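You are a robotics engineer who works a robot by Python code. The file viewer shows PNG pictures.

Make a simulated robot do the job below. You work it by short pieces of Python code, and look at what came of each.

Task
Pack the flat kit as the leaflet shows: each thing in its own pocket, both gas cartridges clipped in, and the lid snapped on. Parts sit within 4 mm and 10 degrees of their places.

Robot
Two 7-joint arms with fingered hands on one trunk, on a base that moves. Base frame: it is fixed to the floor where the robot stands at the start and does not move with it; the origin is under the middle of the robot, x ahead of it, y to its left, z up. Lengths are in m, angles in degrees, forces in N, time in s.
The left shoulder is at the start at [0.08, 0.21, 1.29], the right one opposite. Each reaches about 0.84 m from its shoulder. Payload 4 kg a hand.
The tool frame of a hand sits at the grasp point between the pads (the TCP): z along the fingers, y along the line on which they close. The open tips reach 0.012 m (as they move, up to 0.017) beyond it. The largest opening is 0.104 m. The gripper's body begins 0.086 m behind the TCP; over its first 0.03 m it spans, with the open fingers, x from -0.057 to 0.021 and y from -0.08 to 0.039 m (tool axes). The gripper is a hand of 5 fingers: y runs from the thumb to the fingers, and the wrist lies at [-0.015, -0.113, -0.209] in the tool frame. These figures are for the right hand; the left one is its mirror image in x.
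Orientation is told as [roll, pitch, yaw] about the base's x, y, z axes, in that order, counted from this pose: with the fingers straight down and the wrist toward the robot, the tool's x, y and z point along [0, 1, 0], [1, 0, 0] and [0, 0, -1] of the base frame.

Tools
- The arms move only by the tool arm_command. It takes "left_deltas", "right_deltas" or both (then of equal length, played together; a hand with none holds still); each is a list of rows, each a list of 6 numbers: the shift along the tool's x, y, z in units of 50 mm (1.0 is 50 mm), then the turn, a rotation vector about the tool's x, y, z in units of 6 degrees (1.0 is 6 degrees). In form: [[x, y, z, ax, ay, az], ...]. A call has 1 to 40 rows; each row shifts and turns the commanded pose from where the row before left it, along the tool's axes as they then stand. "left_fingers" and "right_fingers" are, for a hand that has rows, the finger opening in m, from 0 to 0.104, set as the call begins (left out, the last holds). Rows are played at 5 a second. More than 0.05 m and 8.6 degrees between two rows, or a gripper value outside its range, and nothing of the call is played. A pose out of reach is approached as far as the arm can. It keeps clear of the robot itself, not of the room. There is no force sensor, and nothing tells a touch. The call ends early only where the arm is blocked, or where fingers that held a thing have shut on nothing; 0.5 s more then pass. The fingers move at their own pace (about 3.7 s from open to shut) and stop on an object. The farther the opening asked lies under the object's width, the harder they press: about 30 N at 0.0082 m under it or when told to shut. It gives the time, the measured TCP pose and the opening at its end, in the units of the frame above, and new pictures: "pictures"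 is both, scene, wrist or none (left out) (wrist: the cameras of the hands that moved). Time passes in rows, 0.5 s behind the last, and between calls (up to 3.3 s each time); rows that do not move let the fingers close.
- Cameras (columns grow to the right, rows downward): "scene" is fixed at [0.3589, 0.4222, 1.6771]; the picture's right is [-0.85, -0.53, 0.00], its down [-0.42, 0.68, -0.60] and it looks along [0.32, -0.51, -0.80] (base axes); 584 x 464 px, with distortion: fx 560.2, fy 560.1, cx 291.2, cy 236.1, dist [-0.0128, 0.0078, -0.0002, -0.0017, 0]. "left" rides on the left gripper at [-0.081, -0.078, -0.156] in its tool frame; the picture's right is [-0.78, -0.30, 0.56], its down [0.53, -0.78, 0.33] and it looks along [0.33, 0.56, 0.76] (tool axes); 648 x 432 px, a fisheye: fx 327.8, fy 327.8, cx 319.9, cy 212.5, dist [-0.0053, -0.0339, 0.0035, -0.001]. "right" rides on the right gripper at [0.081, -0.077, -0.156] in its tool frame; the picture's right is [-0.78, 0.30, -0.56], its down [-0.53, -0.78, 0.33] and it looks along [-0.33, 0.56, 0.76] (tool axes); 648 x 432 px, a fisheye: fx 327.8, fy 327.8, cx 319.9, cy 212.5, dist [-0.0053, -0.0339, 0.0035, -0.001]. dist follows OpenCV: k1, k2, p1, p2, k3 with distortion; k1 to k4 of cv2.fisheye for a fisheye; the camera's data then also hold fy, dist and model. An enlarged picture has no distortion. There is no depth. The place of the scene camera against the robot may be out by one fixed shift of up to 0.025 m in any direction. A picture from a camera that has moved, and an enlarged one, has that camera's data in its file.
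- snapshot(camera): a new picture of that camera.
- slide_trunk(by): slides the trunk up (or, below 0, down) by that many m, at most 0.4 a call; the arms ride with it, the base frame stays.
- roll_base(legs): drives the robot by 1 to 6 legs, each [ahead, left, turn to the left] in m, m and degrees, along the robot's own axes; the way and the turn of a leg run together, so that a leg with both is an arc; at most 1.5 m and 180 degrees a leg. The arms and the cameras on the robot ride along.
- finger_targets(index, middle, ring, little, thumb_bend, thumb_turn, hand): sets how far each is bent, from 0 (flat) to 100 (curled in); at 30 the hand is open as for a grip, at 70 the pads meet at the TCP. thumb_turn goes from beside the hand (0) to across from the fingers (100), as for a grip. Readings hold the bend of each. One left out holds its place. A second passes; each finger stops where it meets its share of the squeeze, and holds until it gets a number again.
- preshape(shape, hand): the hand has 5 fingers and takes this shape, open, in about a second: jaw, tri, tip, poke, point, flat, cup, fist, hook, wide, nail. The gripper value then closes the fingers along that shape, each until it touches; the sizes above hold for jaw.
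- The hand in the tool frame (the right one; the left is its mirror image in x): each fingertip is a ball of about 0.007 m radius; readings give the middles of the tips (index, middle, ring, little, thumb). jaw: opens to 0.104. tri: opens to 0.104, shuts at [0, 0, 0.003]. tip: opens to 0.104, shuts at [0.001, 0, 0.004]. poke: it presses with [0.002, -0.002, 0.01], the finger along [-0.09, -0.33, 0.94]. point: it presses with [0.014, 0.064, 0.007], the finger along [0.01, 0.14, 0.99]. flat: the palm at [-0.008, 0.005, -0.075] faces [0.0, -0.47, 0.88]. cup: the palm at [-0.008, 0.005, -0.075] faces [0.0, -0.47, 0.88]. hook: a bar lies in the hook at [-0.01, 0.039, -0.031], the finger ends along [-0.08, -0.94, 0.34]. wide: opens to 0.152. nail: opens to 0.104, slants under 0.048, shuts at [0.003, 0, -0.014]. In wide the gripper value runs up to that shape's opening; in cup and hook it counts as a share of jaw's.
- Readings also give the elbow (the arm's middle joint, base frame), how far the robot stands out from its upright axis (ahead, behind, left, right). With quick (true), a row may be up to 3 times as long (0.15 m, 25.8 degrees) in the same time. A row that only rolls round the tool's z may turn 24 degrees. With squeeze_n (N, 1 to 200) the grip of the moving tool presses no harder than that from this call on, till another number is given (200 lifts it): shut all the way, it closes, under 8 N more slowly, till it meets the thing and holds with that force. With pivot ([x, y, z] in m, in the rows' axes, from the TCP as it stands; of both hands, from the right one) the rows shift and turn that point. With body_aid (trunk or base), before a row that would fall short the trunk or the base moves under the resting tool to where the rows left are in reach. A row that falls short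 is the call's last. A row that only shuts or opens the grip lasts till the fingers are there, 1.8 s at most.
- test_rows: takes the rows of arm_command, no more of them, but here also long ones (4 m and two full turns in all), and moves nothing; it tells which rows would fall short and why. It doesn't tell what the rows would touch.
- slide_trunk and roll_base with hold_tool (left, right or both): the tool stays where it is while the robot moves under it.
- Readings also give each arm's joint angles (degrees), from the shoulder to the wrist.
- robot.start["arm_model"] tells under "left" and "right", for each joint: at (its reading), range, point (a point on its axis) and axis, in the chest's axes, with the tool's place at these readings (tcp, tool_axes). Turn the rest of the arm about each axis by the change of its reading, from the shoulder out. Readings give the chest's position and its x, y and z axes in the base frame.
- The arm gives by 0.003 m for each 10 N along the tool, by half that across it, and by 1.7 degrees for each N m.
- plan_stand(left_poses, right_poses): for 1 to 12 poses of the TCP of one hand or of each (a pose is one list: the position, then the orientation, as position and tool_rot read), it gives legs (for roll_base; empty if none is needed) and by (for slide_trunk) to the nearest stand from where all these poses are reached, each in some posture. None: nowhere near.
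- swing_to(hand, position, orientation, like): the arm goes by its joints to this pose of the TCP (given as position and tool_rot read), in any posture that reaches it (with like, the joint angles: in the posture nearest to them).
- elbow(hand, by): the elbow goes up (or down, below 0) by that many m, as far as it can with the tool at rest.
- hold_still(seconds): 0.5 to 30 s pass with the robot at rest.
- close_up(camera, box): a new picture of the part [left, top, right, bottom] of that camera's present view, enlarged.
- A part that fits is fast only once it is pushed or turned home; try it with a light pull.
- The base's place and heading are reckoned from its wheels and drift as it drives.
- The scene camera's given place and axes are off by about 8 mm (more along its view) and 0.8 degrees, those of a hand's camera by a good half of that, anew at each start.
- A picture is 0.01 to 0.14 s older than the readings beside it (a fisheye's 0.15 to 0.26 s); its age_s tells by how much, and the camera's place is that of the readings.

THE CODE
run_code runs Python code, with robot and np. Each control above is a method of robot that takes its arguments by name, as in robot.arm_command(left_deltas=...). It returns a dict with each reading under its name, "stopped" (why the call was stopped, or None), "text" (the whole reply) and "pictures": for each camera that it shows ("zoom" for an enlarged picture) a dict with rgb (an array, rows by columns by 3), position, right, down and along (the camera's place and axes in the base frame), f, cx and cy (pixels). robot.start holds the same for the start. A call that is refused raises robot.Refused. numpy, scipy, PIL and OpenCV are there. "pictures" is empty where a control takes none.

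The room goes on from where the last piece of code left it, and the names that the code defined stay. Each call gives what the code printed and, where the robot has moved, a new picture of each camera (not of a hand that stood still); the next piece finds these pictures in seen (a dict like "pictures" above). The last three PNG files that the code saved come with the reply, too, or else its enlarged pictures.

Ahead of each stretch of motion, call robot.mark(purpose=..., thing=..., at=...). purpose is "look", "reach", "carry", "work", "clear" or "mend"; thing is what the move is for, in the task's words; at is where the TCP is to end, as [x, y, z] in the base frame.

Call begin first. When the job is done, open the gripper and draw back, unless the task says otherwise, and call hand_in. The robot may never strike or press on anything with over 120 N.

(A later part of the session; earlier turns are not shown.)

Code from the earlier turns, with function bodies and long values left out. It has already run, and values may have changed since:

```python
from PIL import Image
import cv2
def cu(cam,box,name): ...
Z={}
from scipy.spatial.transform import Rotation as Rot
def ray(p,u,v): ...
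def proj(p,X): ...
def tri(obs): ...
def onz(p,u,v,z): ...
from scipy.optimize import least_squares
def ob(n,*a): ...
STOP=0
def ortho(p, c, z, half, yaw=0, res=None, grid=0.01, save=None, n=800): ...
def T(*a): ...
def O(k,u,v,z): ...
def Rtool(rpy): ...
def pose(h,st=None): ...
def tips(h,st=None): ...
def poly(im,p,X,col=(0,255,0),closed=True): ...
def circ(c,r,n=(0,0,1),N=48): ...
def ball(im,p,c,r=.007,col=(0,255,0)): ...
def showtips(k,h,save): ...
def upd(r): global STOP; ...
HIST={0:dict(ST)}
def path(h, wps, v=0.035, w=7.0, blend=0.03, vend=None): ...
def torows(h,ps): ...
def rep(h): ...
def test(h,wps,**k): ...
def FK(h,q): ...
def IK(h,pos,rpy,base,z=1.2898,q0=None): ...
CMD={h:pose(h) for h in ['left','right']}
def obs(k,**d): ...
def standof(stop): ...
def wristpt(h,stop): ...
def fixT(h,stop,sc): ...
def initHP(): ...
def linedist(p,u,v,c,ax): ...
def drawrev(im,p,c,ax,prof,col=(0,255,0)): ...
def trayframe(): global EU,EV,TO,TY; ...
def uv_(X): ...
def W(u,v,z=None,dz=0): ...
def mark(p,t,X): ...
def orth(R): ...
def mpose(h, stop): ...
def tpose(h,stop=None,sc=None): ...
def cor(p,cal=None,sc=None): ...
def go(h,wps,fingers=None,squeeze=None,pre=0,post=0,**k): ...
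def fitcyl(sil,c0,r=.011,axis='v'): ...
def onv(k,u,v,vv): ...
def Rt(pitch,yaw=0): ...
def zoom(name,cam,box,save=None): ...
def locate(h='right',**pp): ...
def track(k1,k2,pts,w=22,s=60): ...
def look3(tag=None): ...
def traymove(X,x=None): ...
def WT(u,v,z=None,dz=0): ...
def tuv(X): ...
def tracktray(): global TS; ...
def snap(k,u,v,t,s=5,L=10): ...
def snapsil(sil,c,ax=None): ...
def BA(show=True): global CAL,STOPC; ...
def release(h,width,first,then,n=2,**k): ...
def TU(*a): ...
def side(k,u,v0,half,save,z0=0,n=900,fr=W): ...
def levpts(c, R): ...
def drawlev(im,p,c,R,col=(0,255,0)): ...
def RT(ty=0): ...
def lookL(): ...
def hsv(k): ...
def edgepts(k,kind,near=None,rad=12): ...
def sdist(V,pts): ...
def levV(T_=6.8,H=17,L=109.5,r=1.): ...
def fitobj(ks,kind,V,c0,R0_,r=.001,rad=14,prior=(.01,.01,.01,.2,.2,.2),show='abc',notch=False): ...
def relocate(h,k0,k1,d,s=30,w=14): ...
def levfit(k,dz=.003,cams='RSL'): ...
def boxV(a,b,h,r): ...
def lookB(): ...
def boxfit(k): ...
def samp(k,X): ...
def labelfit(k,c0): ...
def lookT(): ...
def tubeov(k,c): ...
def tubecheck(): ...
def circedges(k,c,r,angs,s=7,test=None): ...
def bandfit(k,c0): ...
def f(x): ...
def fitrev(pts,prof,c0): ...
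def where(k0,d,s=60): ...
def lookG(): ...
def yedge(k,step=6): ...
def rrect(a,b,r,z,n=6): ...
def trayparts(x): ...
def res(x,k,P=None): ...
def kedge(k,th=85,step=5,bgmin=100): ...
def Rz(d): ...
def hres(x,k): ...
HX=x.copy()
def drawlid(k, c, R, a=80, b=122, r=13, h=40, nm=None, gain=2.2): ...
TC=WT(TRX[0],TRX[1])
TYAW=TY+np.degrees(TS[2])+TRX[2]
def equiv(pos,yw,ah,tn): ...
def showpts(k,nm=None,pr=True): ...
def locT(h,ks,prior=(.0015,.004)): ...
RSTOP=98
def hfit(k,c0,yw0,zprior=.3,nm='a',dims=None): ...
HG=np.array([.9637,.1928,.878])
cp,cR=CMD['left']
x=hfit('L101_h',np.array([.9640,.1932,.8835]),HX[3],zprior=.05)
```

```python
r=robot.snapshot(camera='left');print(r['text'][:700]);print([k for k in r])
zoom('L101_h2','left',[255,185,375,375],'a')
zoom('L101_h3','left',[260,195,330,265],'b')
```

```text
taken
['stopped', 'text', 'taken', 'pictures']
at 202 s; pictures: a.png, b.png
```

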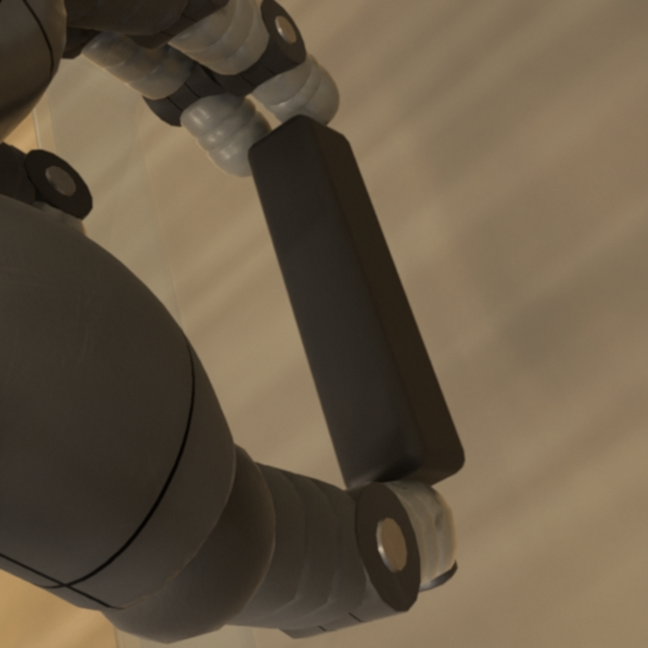

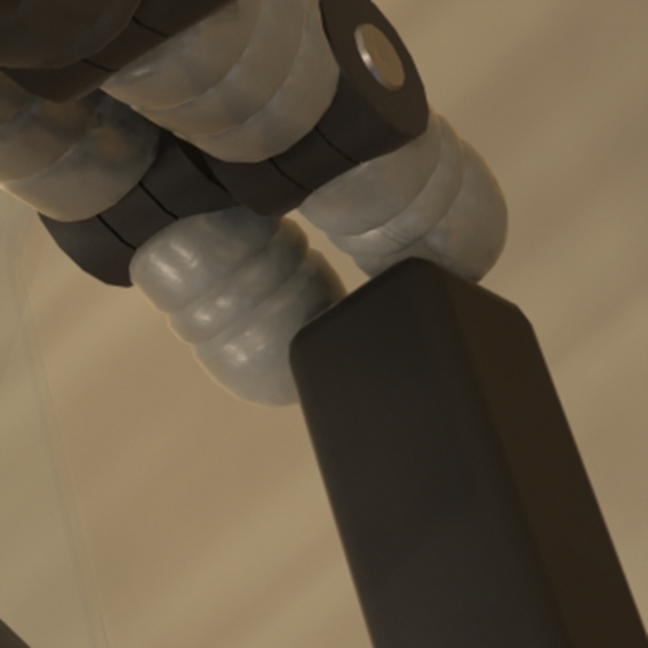

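```python
r=upd(robot.hold_still(seconds=.5));LSTOP=STOP;rep('left')
zoom('L102_h','left',[235,165,405,385])
x=hfit('L102_h',np.array([.9630,.1937,.8835]),HX[3],zprior=.05)
```

```text
left t 202.1 pos [0.9652 0.1939 0.8771] rot [0.3, 0.1, -18.8] err mm [ 0.5 -1.7 -0.4] w 0.0496 q [10.2, 47.9, 1.8, 41.1, 11.4, -53.9, -22.0]
  tips [[-0.0105, 0.0428, 0.0037], [0.0087, 0.0225, 0.0019], [0.0237, -0.0071, -0.0613], [0.0363, -0.0077, -0.0679], [0.0022, -0.0341, 0.0028]] [42.0, 59.0, 100.0, 100.0, 54.0, 100.0]
handle [969.67 190.96 883.49 -22.11] 117 -0.27 0.29
handle top in tool [-1.3  6.  -5.5] yaw rel -3.31
at 202 s; pictures: scene, left, a.png
```

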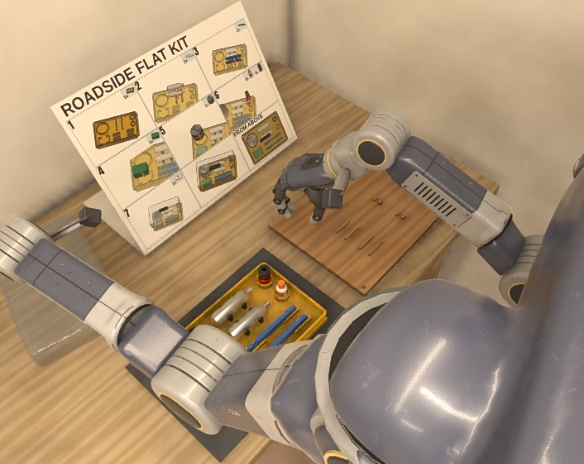

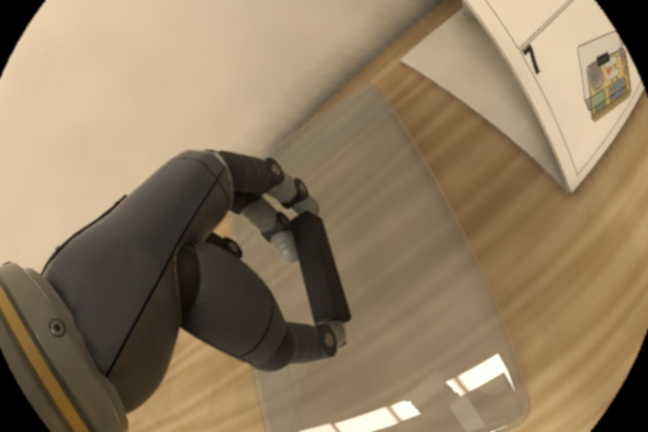

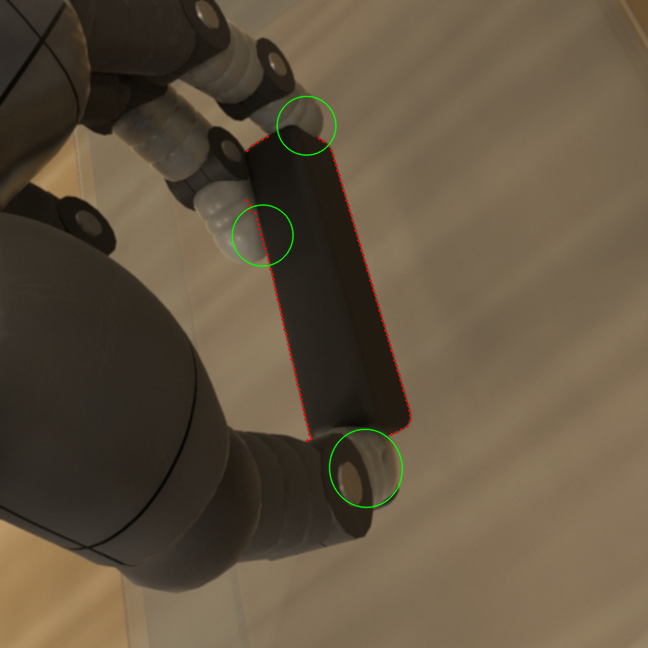

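```python
cp,cR=CMD['left']
mark('mend','lid',[.9697,.191,.878])
release('left',0.102,(cp,cR),[(cp+cR@[0,.004,-.027],cR)],n=6,v=.012)
r=upd(robot.preshape(shape='tip',hand='left'));LSTOP=STOP;rep('left')
zoom('L104_h','left',[245,165,415,385])
x=hfit('L104_h',np.array([.9697,.191,.8835]),-22,zprior=.05)
```

```text
left t 205.9 pos [0.9703 0.1948 0.9041] rot [0.3, 0.2, -18.8] err mm [ 1.8  0.5 -0.4] w 0.0999 q [10.1, 49.8, 1.6, 43.1, 10.8, -57.8, -20.9]
  tips [[-0.0092, 0.058, 0.0033], [0.008, 0.058, 0.0032], [0.0261, -0.0068, -0.0542], [0.0355, -0.0072, -0.0624], [-0.0002, -0.0591, 0.0021]] [31.0, 31.0, 95.0, 96.0, 30.0, 98.0]
left t 206.8 pos [0.9702 0.1948 0.9041] rot [0.3, 0.2, -18.8] err mm [ 1.7  0.5 -0.4] w 0.0969 q [10.1, 49.8, 1.7, 43.2, 10.8, -57.8, -20.9]
  tips [[0.0006, 0.0583, 0.0014], [0.0089, -0.0041, -0.0431], [0.0261, -0.0068, -0.0542], [0.0355, -0.0072, -0.0624], [0.0001, -0.0607, 0.0017]] [31.0, 91.0, 95.0, 96.0, 28.0, 97.0]
handle [969.34 190.55 883.49 -22.86] 137 -0.33 0.27
handle top in tool [-3.2  0.6 21.8] yaw rel -4.02
at 207 s; pictures: scene, left, a.png
```

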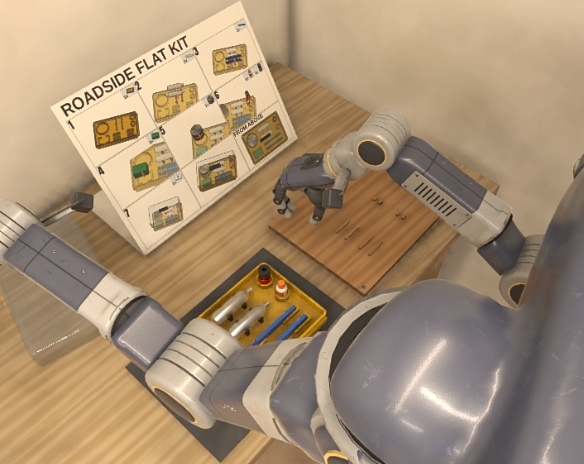

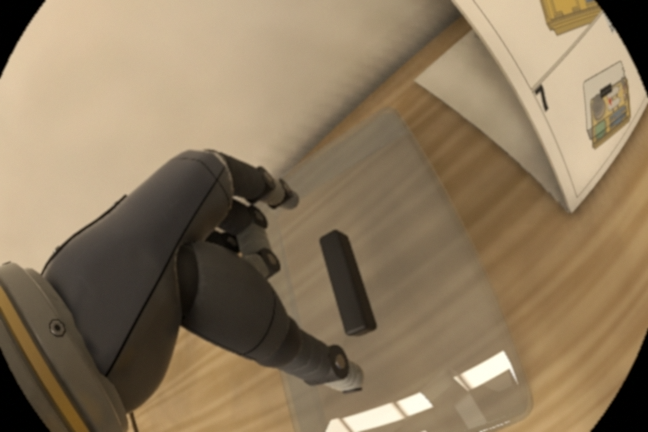

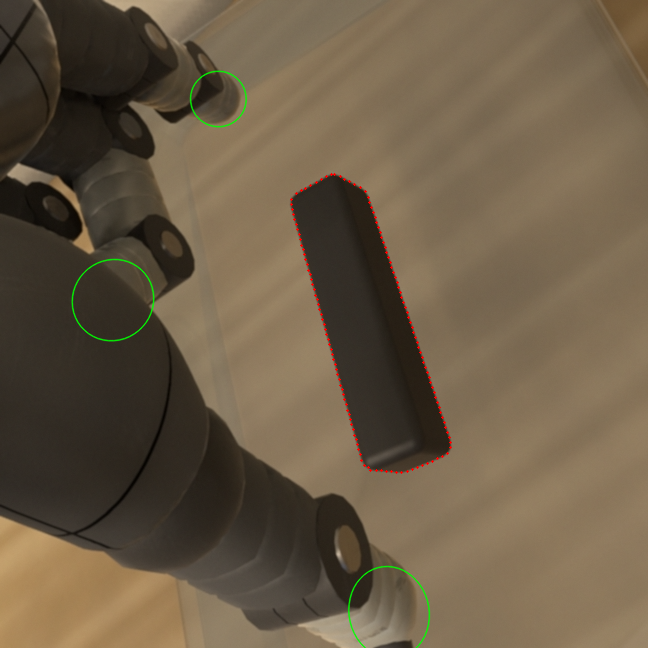

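```python
go('left',[([.9682,.1910,.8775],[0,0,-23.0])],fingers=.082,squeeze=14,post=2,v=.012);LSTOP=STOP
zoom('L105_h','left',[235,165,405,385])
x=hfit('L105_h',np.array([.9693,.1906,.8835]),-22.9,zprior=.05)
```

```text
left t 211.0 pos [0.9683 0.1899 0.8796] rot [0.3, 0.0, -22.9] err mm [ 0.1 -1.1  2.1] w 0.0846 q [10.5, 49.8, 1.9, 38.0, 14.5, -53.6, -27.8]
  tips [[-0.0002, 0.0481, 0.0037], [0.0087, -0.0027, -0.0464], [0.0261, -0.0068, -0.0542], [0.0355, -0.0072, -0.0624], [0.0008, -0.0502, 0.0034]] [38.0, 93.0, 95.0, 96.0, 38.0, 99.0]
handle [969.55 191.11 883.49 -22.99] 144 -0.24 0.31
handle top in tool [ 1.3 -0.1 -4. ] yaw rel -0.1
at 211 s; pictures: scene, left, a.png
```

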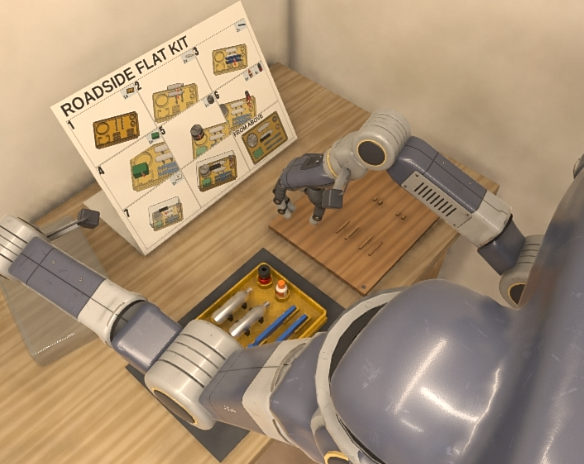

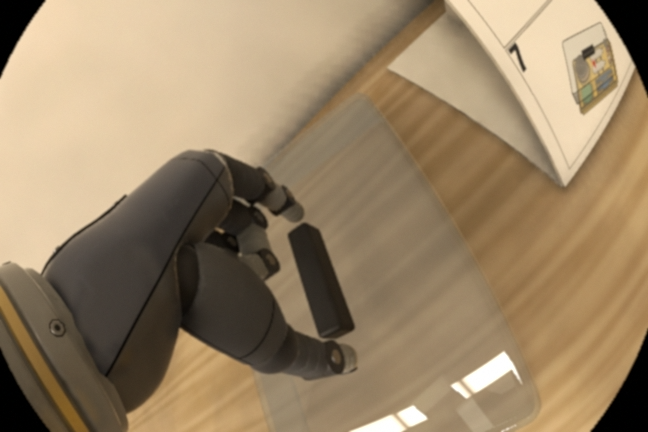

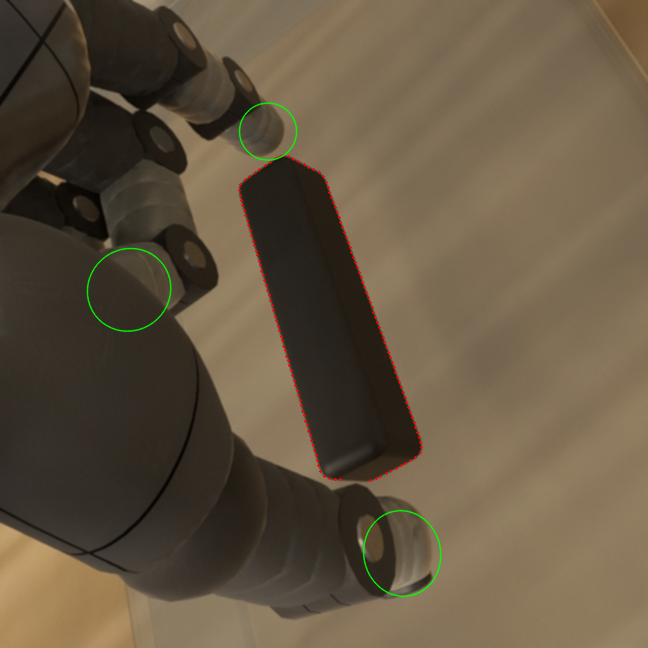

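```python
cp,cR=CMD['left']
release('left',0.0,(cp+[0,0,-.001],cR),[(cp+[0,0,-.001],cR)],n=7);LSTOP=STOP
zoom('L106_h','left',[235,165,405,385])
x=hfit('L106_h',np.array([.9695,.1911,.8835]),-22.9,zprior=.05)
LB={'n1':[455,340,555,432],'f1':[325,75,405,155],'n2':[265,350,365,432],'m':[405,190,505,290]}
for k,b in LB.items(): zoom('L106_'+k,'left',b)
zoom('L106_l','left',[255,80,565,432])
_=drawlid('L106_l',np.array([x[0]/1000,x[1]/1000,.823]),Rz(x[3]+90),nm='b');X106=x.copy()
```

```text
left t 214.5 pos [0.9704 0.1903 0.8769] rot [0.3, 0.0, -22.9] err mm [ 2.2 -0.7  0.4] w 0.0658 q [10.6, 49.8, 2.0, 37.8, 14.6, -53.5, -27.9]
  tips [[0.0, 0.038, 0.0035], [0.0089, -0.0023, -0.0589], [0.0252, -0.0053, -0.0651], [0.0369, -0.0063, -0.0694], [0.0, -0.0408, 0.0034]] [45.0, 100.0, 100.0, 100.0, 44.0, 100.0]
handle [969.47 190.9  883.48 -23.11] 127 -0.36 0.24
handle top in tool [ 0.7 -0.1 -5.7] yaw rel -0.19
at 215 s; pictures: scene, left, a.png, b.png
```

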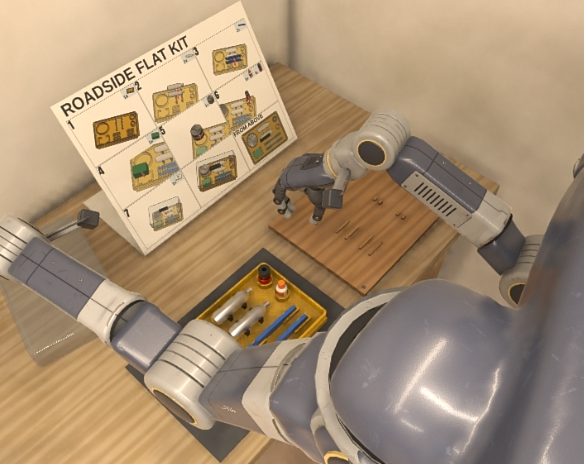

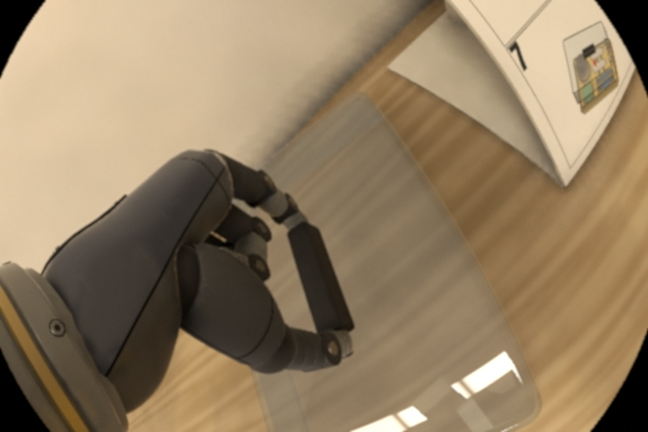

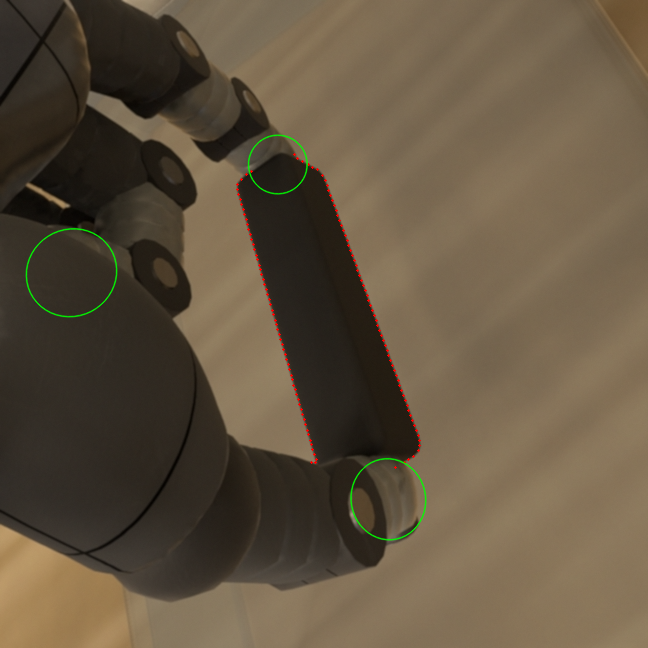

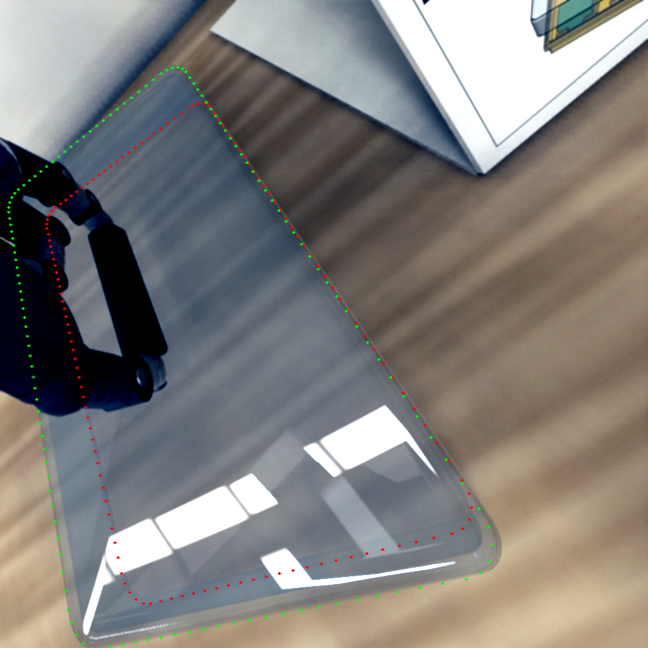

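```python
cp,cR=CMD['left'];GP=(cp.copy(),cR.copy())
mark('carry','lid',[TC[0],TC[1],.891])
go('left',[(cp+[-.003,.001,.022],cR)],post=2,v=.01);LSTOP=STOP
zoom('L107_h','left',[235,165,405,385]);zoom('L107_l','left',[255,80,565,432])
P6,R6=tpose('left',106);LIDT=(R6.T@(np.array([X106[0]/1000,X106[1]/1000,.823])-P6),R6.T@Rz(X106[3]+90))
P,R=tpose('left');_=drawlid('L107_l',P+R@LIDT[0],R@LIDT[1],nm='b')
x=hfit('L107_h',P+R@(R6.T@(X106[:3]/1000-P6)),-22.9,zprior=.05)
```

```text
left t 216.0 pos [0.965  0.1914 0.8994] rot [0.3, -0.1, -22.9] err mm [-0.2 -0.6  0.9] w 0.0658 q [10.7, 49.2, 1.8, 43.0, 14.0, -57.9, -26.5]
  tips [[0.0, 0.038, 0.0035], [0.0089, -0.0023, -0.0589], [0.0252, -0.0053, -0.0651], [0.0369, -0.0063, -0.0694], [0.0, -0.0408, 0.0034]] [45.0, 100.0, 100.0, 100.0, 44.0, 100.0]
handle [965.51 191.58 906.24 -22.99] 129 -0.36 0.24
handle top in tool [ 0.7 -0.  -5.7] yaw rel -0.07
at 216 s; pictures: scene, left, b.png, a.png
```

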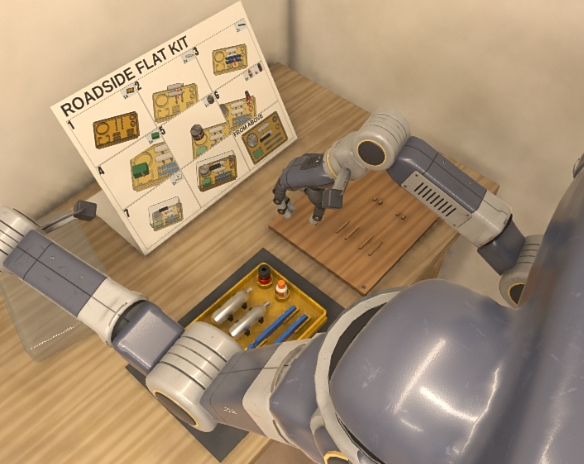

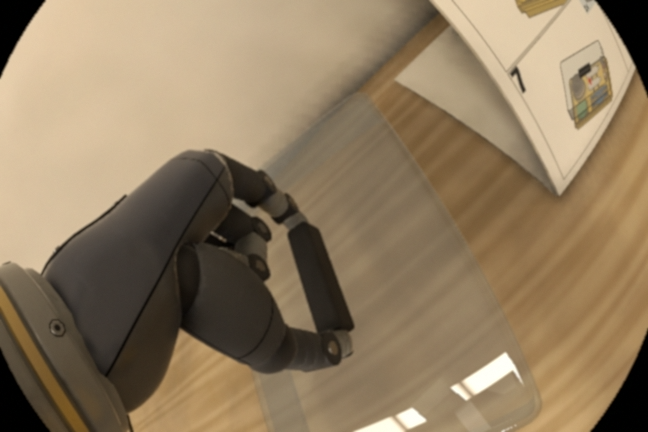

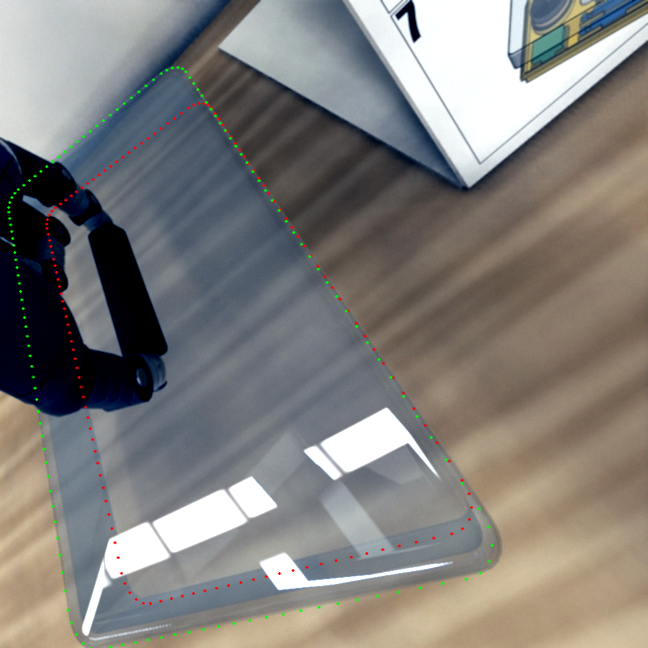

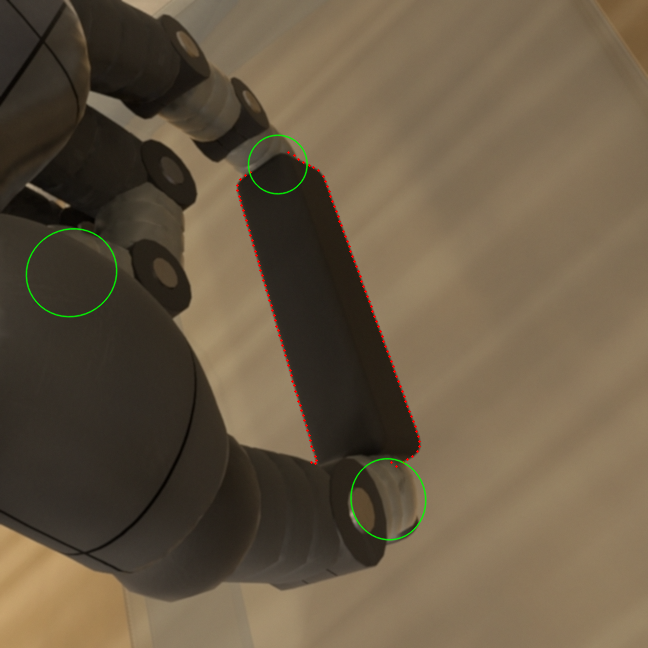

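```python
OFF=np.array([0.0005,.002,0])
def lidcmd(du=0,dv=0,dz=0,dy=0):
    c=TC+Rz(TYAW)@np.array([du,dv,dz])/1000;R=Rz(TYAW+dy)@LIDT[1].T
    return c-R@LIDT[0]+OFF,R
print(LIDT)
pe,Re=lidcmd(dz=9);Re=Rtool([0,0,TYAW-90+.1])
wps=[([.87,.20,.945],[0,0,-35]),([.72,.15,.948],[0,0,-80]),(pe+[0,0,.039],Re),(pe,Re)]
kw=dict(v=.028,w=6,blend=.02)
ps_=path('left',wps,**kw)
A_=np.array([.892,.0505,.825]);B_=np.array([1.041,.0266,1.087]);C_=np.array([1.085,.017,.823]);D_=np.array([.82,-.36,.825])
LF=np.array([A_+(B_-A_)*s+(D_-A_)*t for s in np.linspace(0,1,40) for t in np.linspace(0,.5,25)]+[C_+(B_-C_)*s for s in np.linspace(0,1,40)])
o=rrect(80,122,13,0);o=np.vstack([np.linspace(o[i],o[(i+1)%len(o)],12) for i in range(len(o))]);o=np.vstack([o,o+[0,0,42]])/1000
for p,R in ps_:
    X=p+R@LIDT[0]+o@(R@LIDT[1]).T
    print(p.round(3),'leaflet',round(np.linalg.norm(X[:,None]-LF,axis=2).min(),3),'right hand',round(np.linalg.norm(X-pose('right')[0],axis=1).min(),3),'bottom dz',round((X[:,2].min()-TO[2])*1000))
test('left',wps,**kw)
```

```text
(array([ 0.0004, -0.0002,  0.0547]), array([[ 1.    ,  0.0033,  0.0052],
       [ 0.0033, -1.    ,  0.0009],
       [ 0.0052, -0.0009, -1.    ]]))
[0.957 0.193 0.902] leaflet 0.067 right hand 0.328 bottom dz 2
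[0.941 0.194 0.91 ] leaflet 0.058 right hand 0.325 bottom dz 10
[0.917 0.196 0.922] leaflet 0.043 right hand 0.32 bottom dz 22
[0.893 0.198 0.934] leaflet 0.029 right hand 0.312 bottom dz 33
[0.868 0.198 0.943] leaflet 0.024 right hand 0.298 bottom dz 43
[0.849 0.193 0.945] leaflet 0.033 right hand 0.278 bottom dz 45
[0.83  0.187 0.946] leaflet 0.046 right hand 0.251 bottom dz 45
[0.811 0.18  0.946] leaflet 0.054 right hand 0.223 bottom dz 46
[0.791 0.174 0.947] leaflet 0.057 right hand 0.197 bottom dz 46
[0.772 0.167 0.947] leaflet 0.056 right hand 0.175 bottom dz 47
[0.753 0.161 0.947] leaflet 0.064 right hand 0.157 bottom dz 47
[0.734 0.154 0.948] leaflet 0.082 right hand 0.145 bottom dz 47
[0.714 0.144 0.948] leaflet 0.104 right hand 0.137 bottom dz 48
[0.693 0.128 0.948] leaflet 0.126 right hand 0.127 bottom dz 48
[0.672 0.11  0.948] leaflet 0.15 right hand 0.111 bottom dz 48
[0.652 0.094 0.947] leaflet 0.174 right hand 0.091 bottom dz 47
[0.642 0.086 0.932] leaflet 0.179 right hand 0.077 bottom dz 32
[0.642 0.086 0.917] leaflet 0.175 right hand 0.078 bottom dz 16
[0.642 0.086 0.909] leaflet 0.174 right hand 0.079 bottom dz 8
every row is in reach
left fingertips at the last pose, as now bent (base frame): [[0.636, 0.047, 0.905], [0.652, 0.085, 0.968], [0.669, 0.085, 0.974], [0.681, 0.084, 0.979], [0.651, 0.125, 0.906]]
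at 216 s; pictures: scene
```

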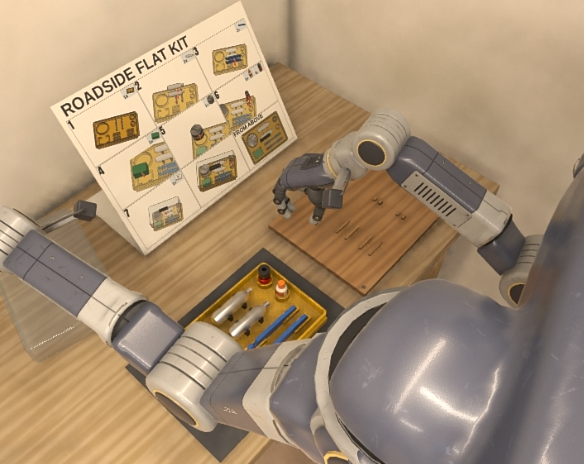

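```python
wps=[([.86,.22,.945],[0,0,-32]),([.72,.16,.948],[0,0,-78]),(pe+[0,0,.031],Re)]
kw=dict(v=.028,w=6,blend=.04)
print(min(np.linalg.norm((p+R@LIDT[0]+o@(R@LIDT[1]).T)[:,None]-LF,axis=2).min() for p,R in path('left',wps,**kw)))
go('left',wps,post=2,**kw);LSTOP=STOP
r=robot.snapshot(camera='right');Image.fromarray(r['pictures']['right']['rgb']).save('a.png');rep('right')
```

```text
0.0420386563307164
left t 220.9 pos [0.6439 0.0855 0.9384] rot [-0.1, 0.2, -100.3] err mm [ 1.7 -0.2 -1.5] w 0.0657 q [9.2, 18.2, -9.9, 98.5, 42.5, -108.6, -70.5]
  tips [[0.0, 0.038, 0.0035], [0.0089, -0.0023, -0.0589], [0.0252, -0.0053, -0.0651], [0.0369, -0.0063, -0.0694], [0.0, -0.0408, 0.0034]] [45.0, 100.0, 100.0, 100.0, 44.0, 100.0]
right t 220.9 pos [ 0.6655 -0.1211  0.9137] rot [-0.2, 0.2, 6.1] err mm [ 0.  -0.5 -0.2] w 0.0281 q [-8.7, 8.4, -5.0, 104.2, 3.6, -75.6, -4.5]
  tips [[0.0089, 0.0219, 0.0041], [-0.0081, 0.0218, 0.0035], [-0.025, -0.0065, -0.0552], [-0.0356, -0.0095, -0.0626], [-0.0001, -0.0225, 0.0041]] [58.0, 58.0, 95.0, 96.0, 60.0, 100.0]
at 221 s; pictures: scene, left, a.png
```

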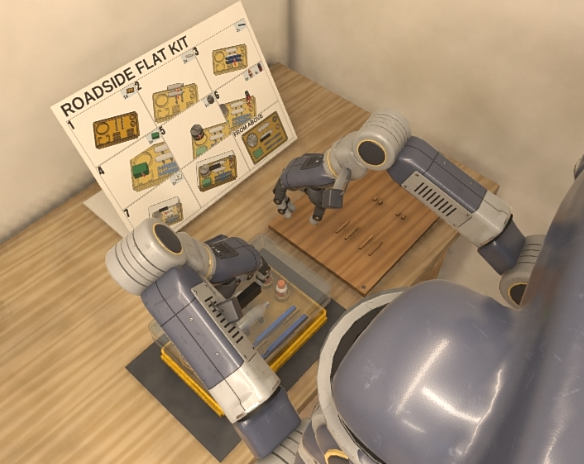

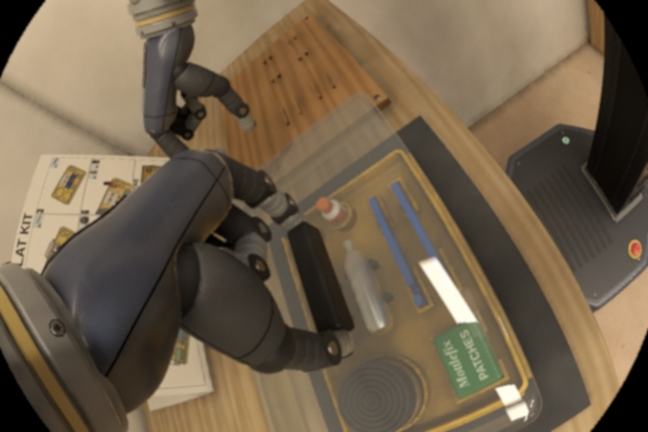

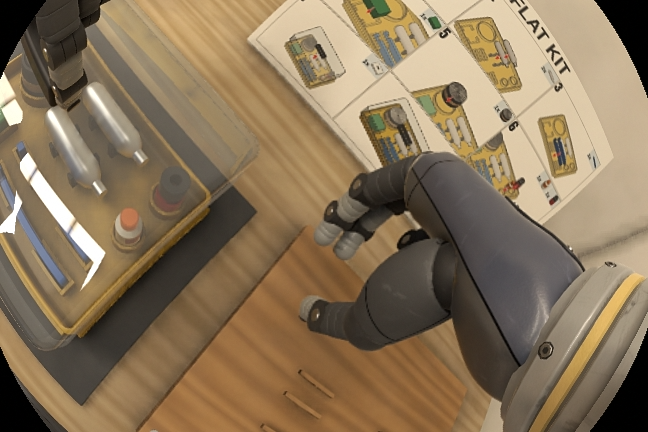

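```python
BOX={'Ra':('right',[20,275,120,365]),'Rb':('right',[160,120,270,240]),'La':('left',[470,335,570,432]),'Lb':('left',[335,85,445,195]),'Sa':('scene',[285,285,345,335]),'Sb':('scene',[138,310,198,370])}
def lookLid(c,R,show=True):
    out={}
    for k,(cam,b) in BOX.items():
        n=f'{k}{STOP}'
        if n not in Z:
            zoom(n,cam,b)
            if cam=='right': Z[n]['stop']=RSTOP
        out[k]=drawlid(n,c,R,gain=1.8)
    if show:
        for nm,(i,j) in zip('abc',[('Ra','Rb'),('La','Lb'),('Sa','Sb')]): Image.fromarray(np.hstack([out[i],out[j]])).save(nm+'.png')
P,R=tpose('left');c=P+R@LIDT[0]-OFF;print(Rz(TYAW).T@(c-TC)*1000)
lookLid(c,R@LIDT[1])
```

```text
[ 1.3223  0.3254 38.5108]
at 221 s; pictures: a.png, b.png, c.png
```

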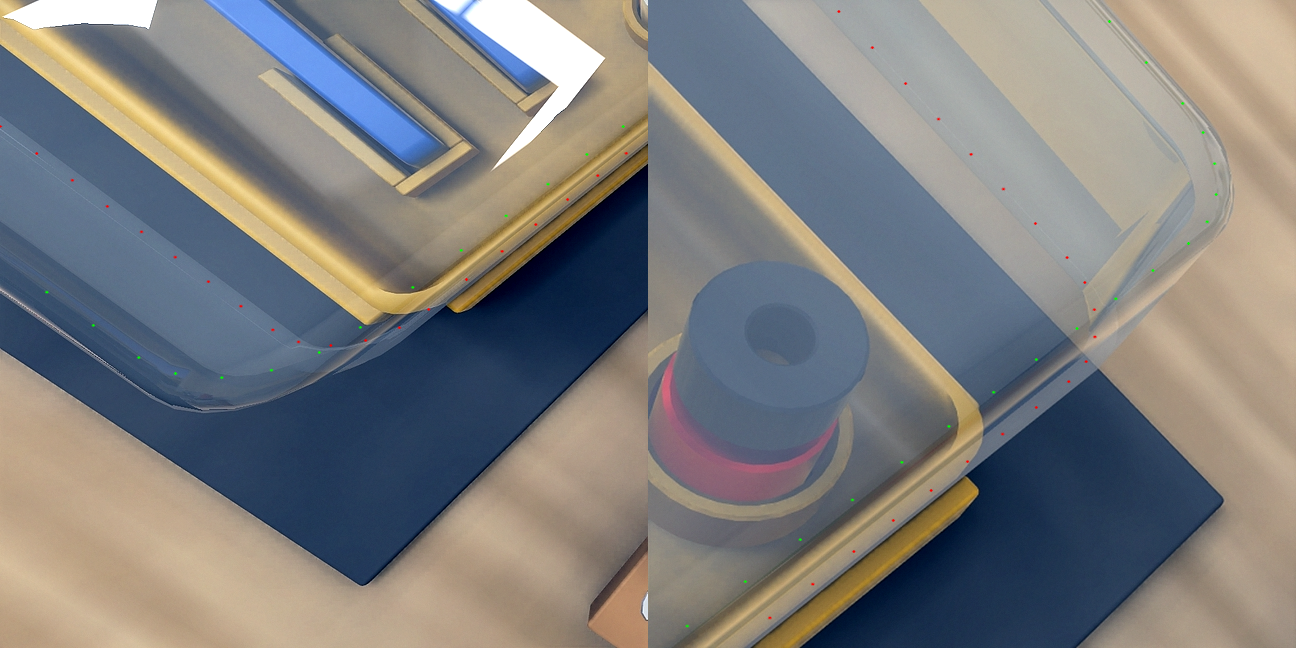

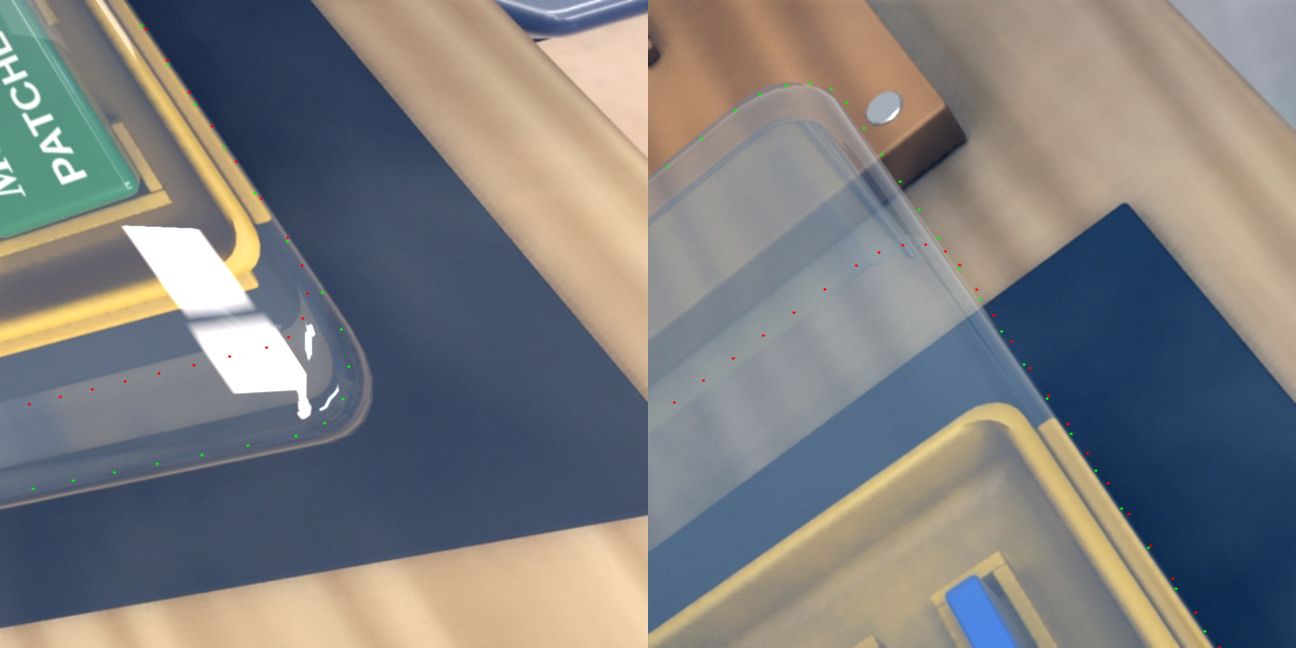

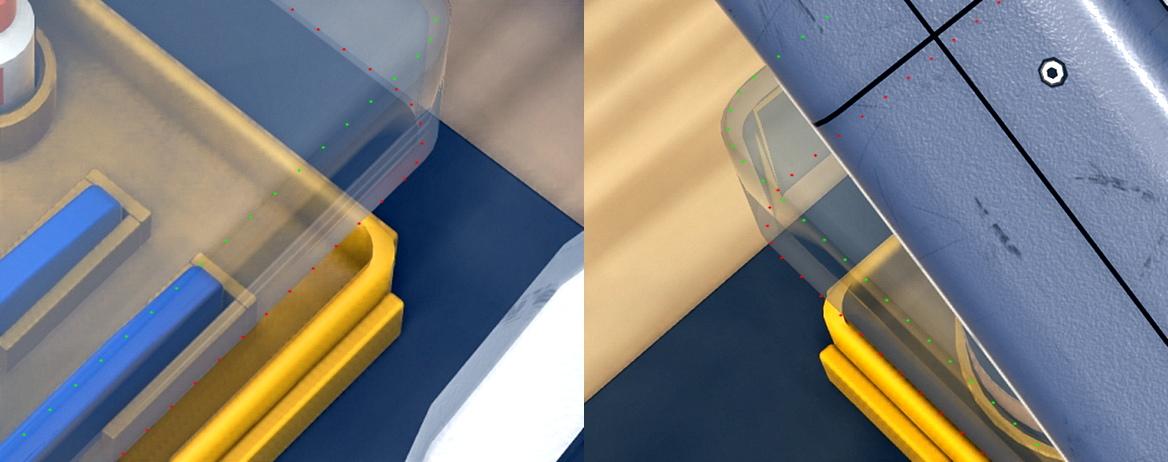

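```python
S=STOP
locate('left',**{f'La{S}':dict(pNL=(170,203)),f'Lb{S}':dict(matNR=(478,203),screwL=(236,107),l2NR=(353,551),l2FR=(283,602))})
def lidV(d):
    a,b,r,h,re=d
    return np.vstack([rrect(a-re*(1-np.cos(t)),b-re*(1-np.cos(t)),r,h-re*(1-np.sin(t))) for t in np.linspace(0,np.pi/2,4)]+[rrect(a,b,r,0)])/1000
def lidpose(x): return TC+Rz(TYAW)@x[:3]/1000,Rz(TYAW)@Rot.from_rotvec(np.radians(x[3:6])).as_matrix()
def lidres(x,k,E):
    c,R=lidpose(x);p=cor(Z[k]);X=c+lidV(x[6:])@R.T;dd=(X-p['position'])@p['along'];assert dd.min()>0
    return sdist(proj(p,X),E)/p['f']*(p['position'][2]-c[2])*1000
def lidfit(EE,x0,free=False):
    sg=np.r_[[5,5,5,1,1,2],[1.5,1.5,3,3,1] if free else [.01]*5]
    s=least_squares(lambda x:np.concatenate([lidres(x,k,E)/.25 for k,E in EE.items()]+[(x-x0)/sg]),x0,loss='soft_l1',f_scale=1)
    print('lid du dv dz | rot u v z | dims',s.x.round(2))
    for k,E in EE.items(): print('  ',k,lidres(s.x,k,E).round(1))
    return s.x
def snapE(k,pts,x,s=5):
    c,R=lidpose(x);uv=proj(cor(Z[k]),c+lidV(x[6:])@R.T);pts=np.array(pts,float);out=[]
    for q in pts:
        g=np.array([np.diff(sdist(uv,np.array([q-e,q+e])))[0] for e in np.eye(2)]);out.append(snap(k,q[0],q[1],[-g[1],g[0]],s=s,L=6))
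    return np.array(out)
pts={'Ra':[(60,331),(120,373),(170,405),(210,412),(260,405),(310,385),(380,358),(420,330),(440,313)],
'Rb':[(532,70),(574,130),(586,185),(567,245),(502,312),(440,379),(392,420),(340,462),(252,533),(152,612)],
'Sa':[(135,452),(200,387),(300,288),(400,190),(430,155),(449,40)],
'Sb':[(137,130),(151,90),(176,65),(161,210),(186,250),(216,279),(316,370),(366,417)],
'La':[(300,258),(350,328),(372,390),(340,437),(200,467),(50,497)],
'Lb':[(362,350),(397,402),(252,190),(202,117),(147,84),(52,140)]}
x0=np.array([1,-1,38.5,0,0,0,80.5,123,13,42.7,2.])
LX=lidfit({f'{k}{S}':snapE(f'{k}{S}',v,x0) for k,v in pts.items()},x0,True)
```

```text
locate res [ 0.4  0.4 -0.8 -0.9  2.3  2.1 -0.3  0.9 -0.7 -5.7] tcp [-33.9  16.8  96.3] rot [ 0.05  0.12 -0.02]
lid du dv dz | rot u v z | dims [  0.54  -0.45  42.2   -0.12   0.18   0.22  81.02 122.9    9.81  39.96   3.34]
   Ra108 [-0.6  0.6  0.1  0.6  0.2  0.2 -0.2 -0.2 -0.2]
   Rb108 [ 1.  -1.  -1.4  0.1 -0.1  0.   0.1  0.   0.   0. ]
   Sa108 [ 0.  -0.1 -0.1  0.  -0.1 -1.2]
   Sb108 [-0.1  0.   0.2  0.1  0.   0.1  0.7  0.7]
   La108 [ 0.1  0.1 -0.3  0.3 -0.2 -0.2]
   Lb108 [-0.3 -0.2 -0.  -0.5 -0.7  0.2]
at 221 s; pictures: none, as the robot has not moved
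```

```python
cp,cR=CMD['left']
go('left',[(cp+Rz(TYAW)@[0,.0005,-.034],Rz(-.1)@cR)],post=2,v=.012);LSTOP=STOP
LIDD=LX[6:].copy()
def drawlid2(k,x,gain=1.8):
    c,R=lidpose(x);return drawlid(k,c,R,a=x[6],b=x[7],r=x[8],h=x[9]-1.5,gain=gain)
def lookLid(x,show=True):
    out={}
    for k,(cam,b) in BOX.items():
        n=f'{k}{STOP}'
        if n not in Z:
            zoom(n,cam,b)
            if cam=='right': Z[n]['stop']=RSTOP
        out[k]=drawlid2(n,x)
    if show:
        for nm,(i,j) in zip('abc',[('Ra','Rb'),('La','Lb'),('Sa','Sb')]): Image.fromarray(np.hstack([out[i],out[j]])).save(nm+'.png')
x=LX.copy();x[:3]+=Rz(TYAW).T@(pose('left')[0]-pose('left',HIST[108])[0])*1000;print(x)
lookLid(x)
```

```text
left t 222.7 pos [0.6438 0.0858 0.9057] rot [-0.1, 0.2, -100.3] err mm [ 1.5 -0.4 -0.2] w 0.0656 q [9.7, 15.1, -10.2, 95.2, 40.8, -103.9, -75.1]
  tips [[0.0, 0.038, 0.0035], [0.0089, -0.0023, -0.0589], [0.0251, -0.0039, -0.0658], [0.0369, -0.0063, -0.0694], [0.0017, -0.0412, 0.0036]] [45.0, 100.0, 100.0, 100.0, 44.0, 100.0]
[  0.3884  -0.1722   9.5008  -0.1152   0.1814   0.2214  81.0165 122.8986   9.8129  39.9615   3.3431]
at 223 s; pictures: scene, left, a.png, b.png, c.png
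```

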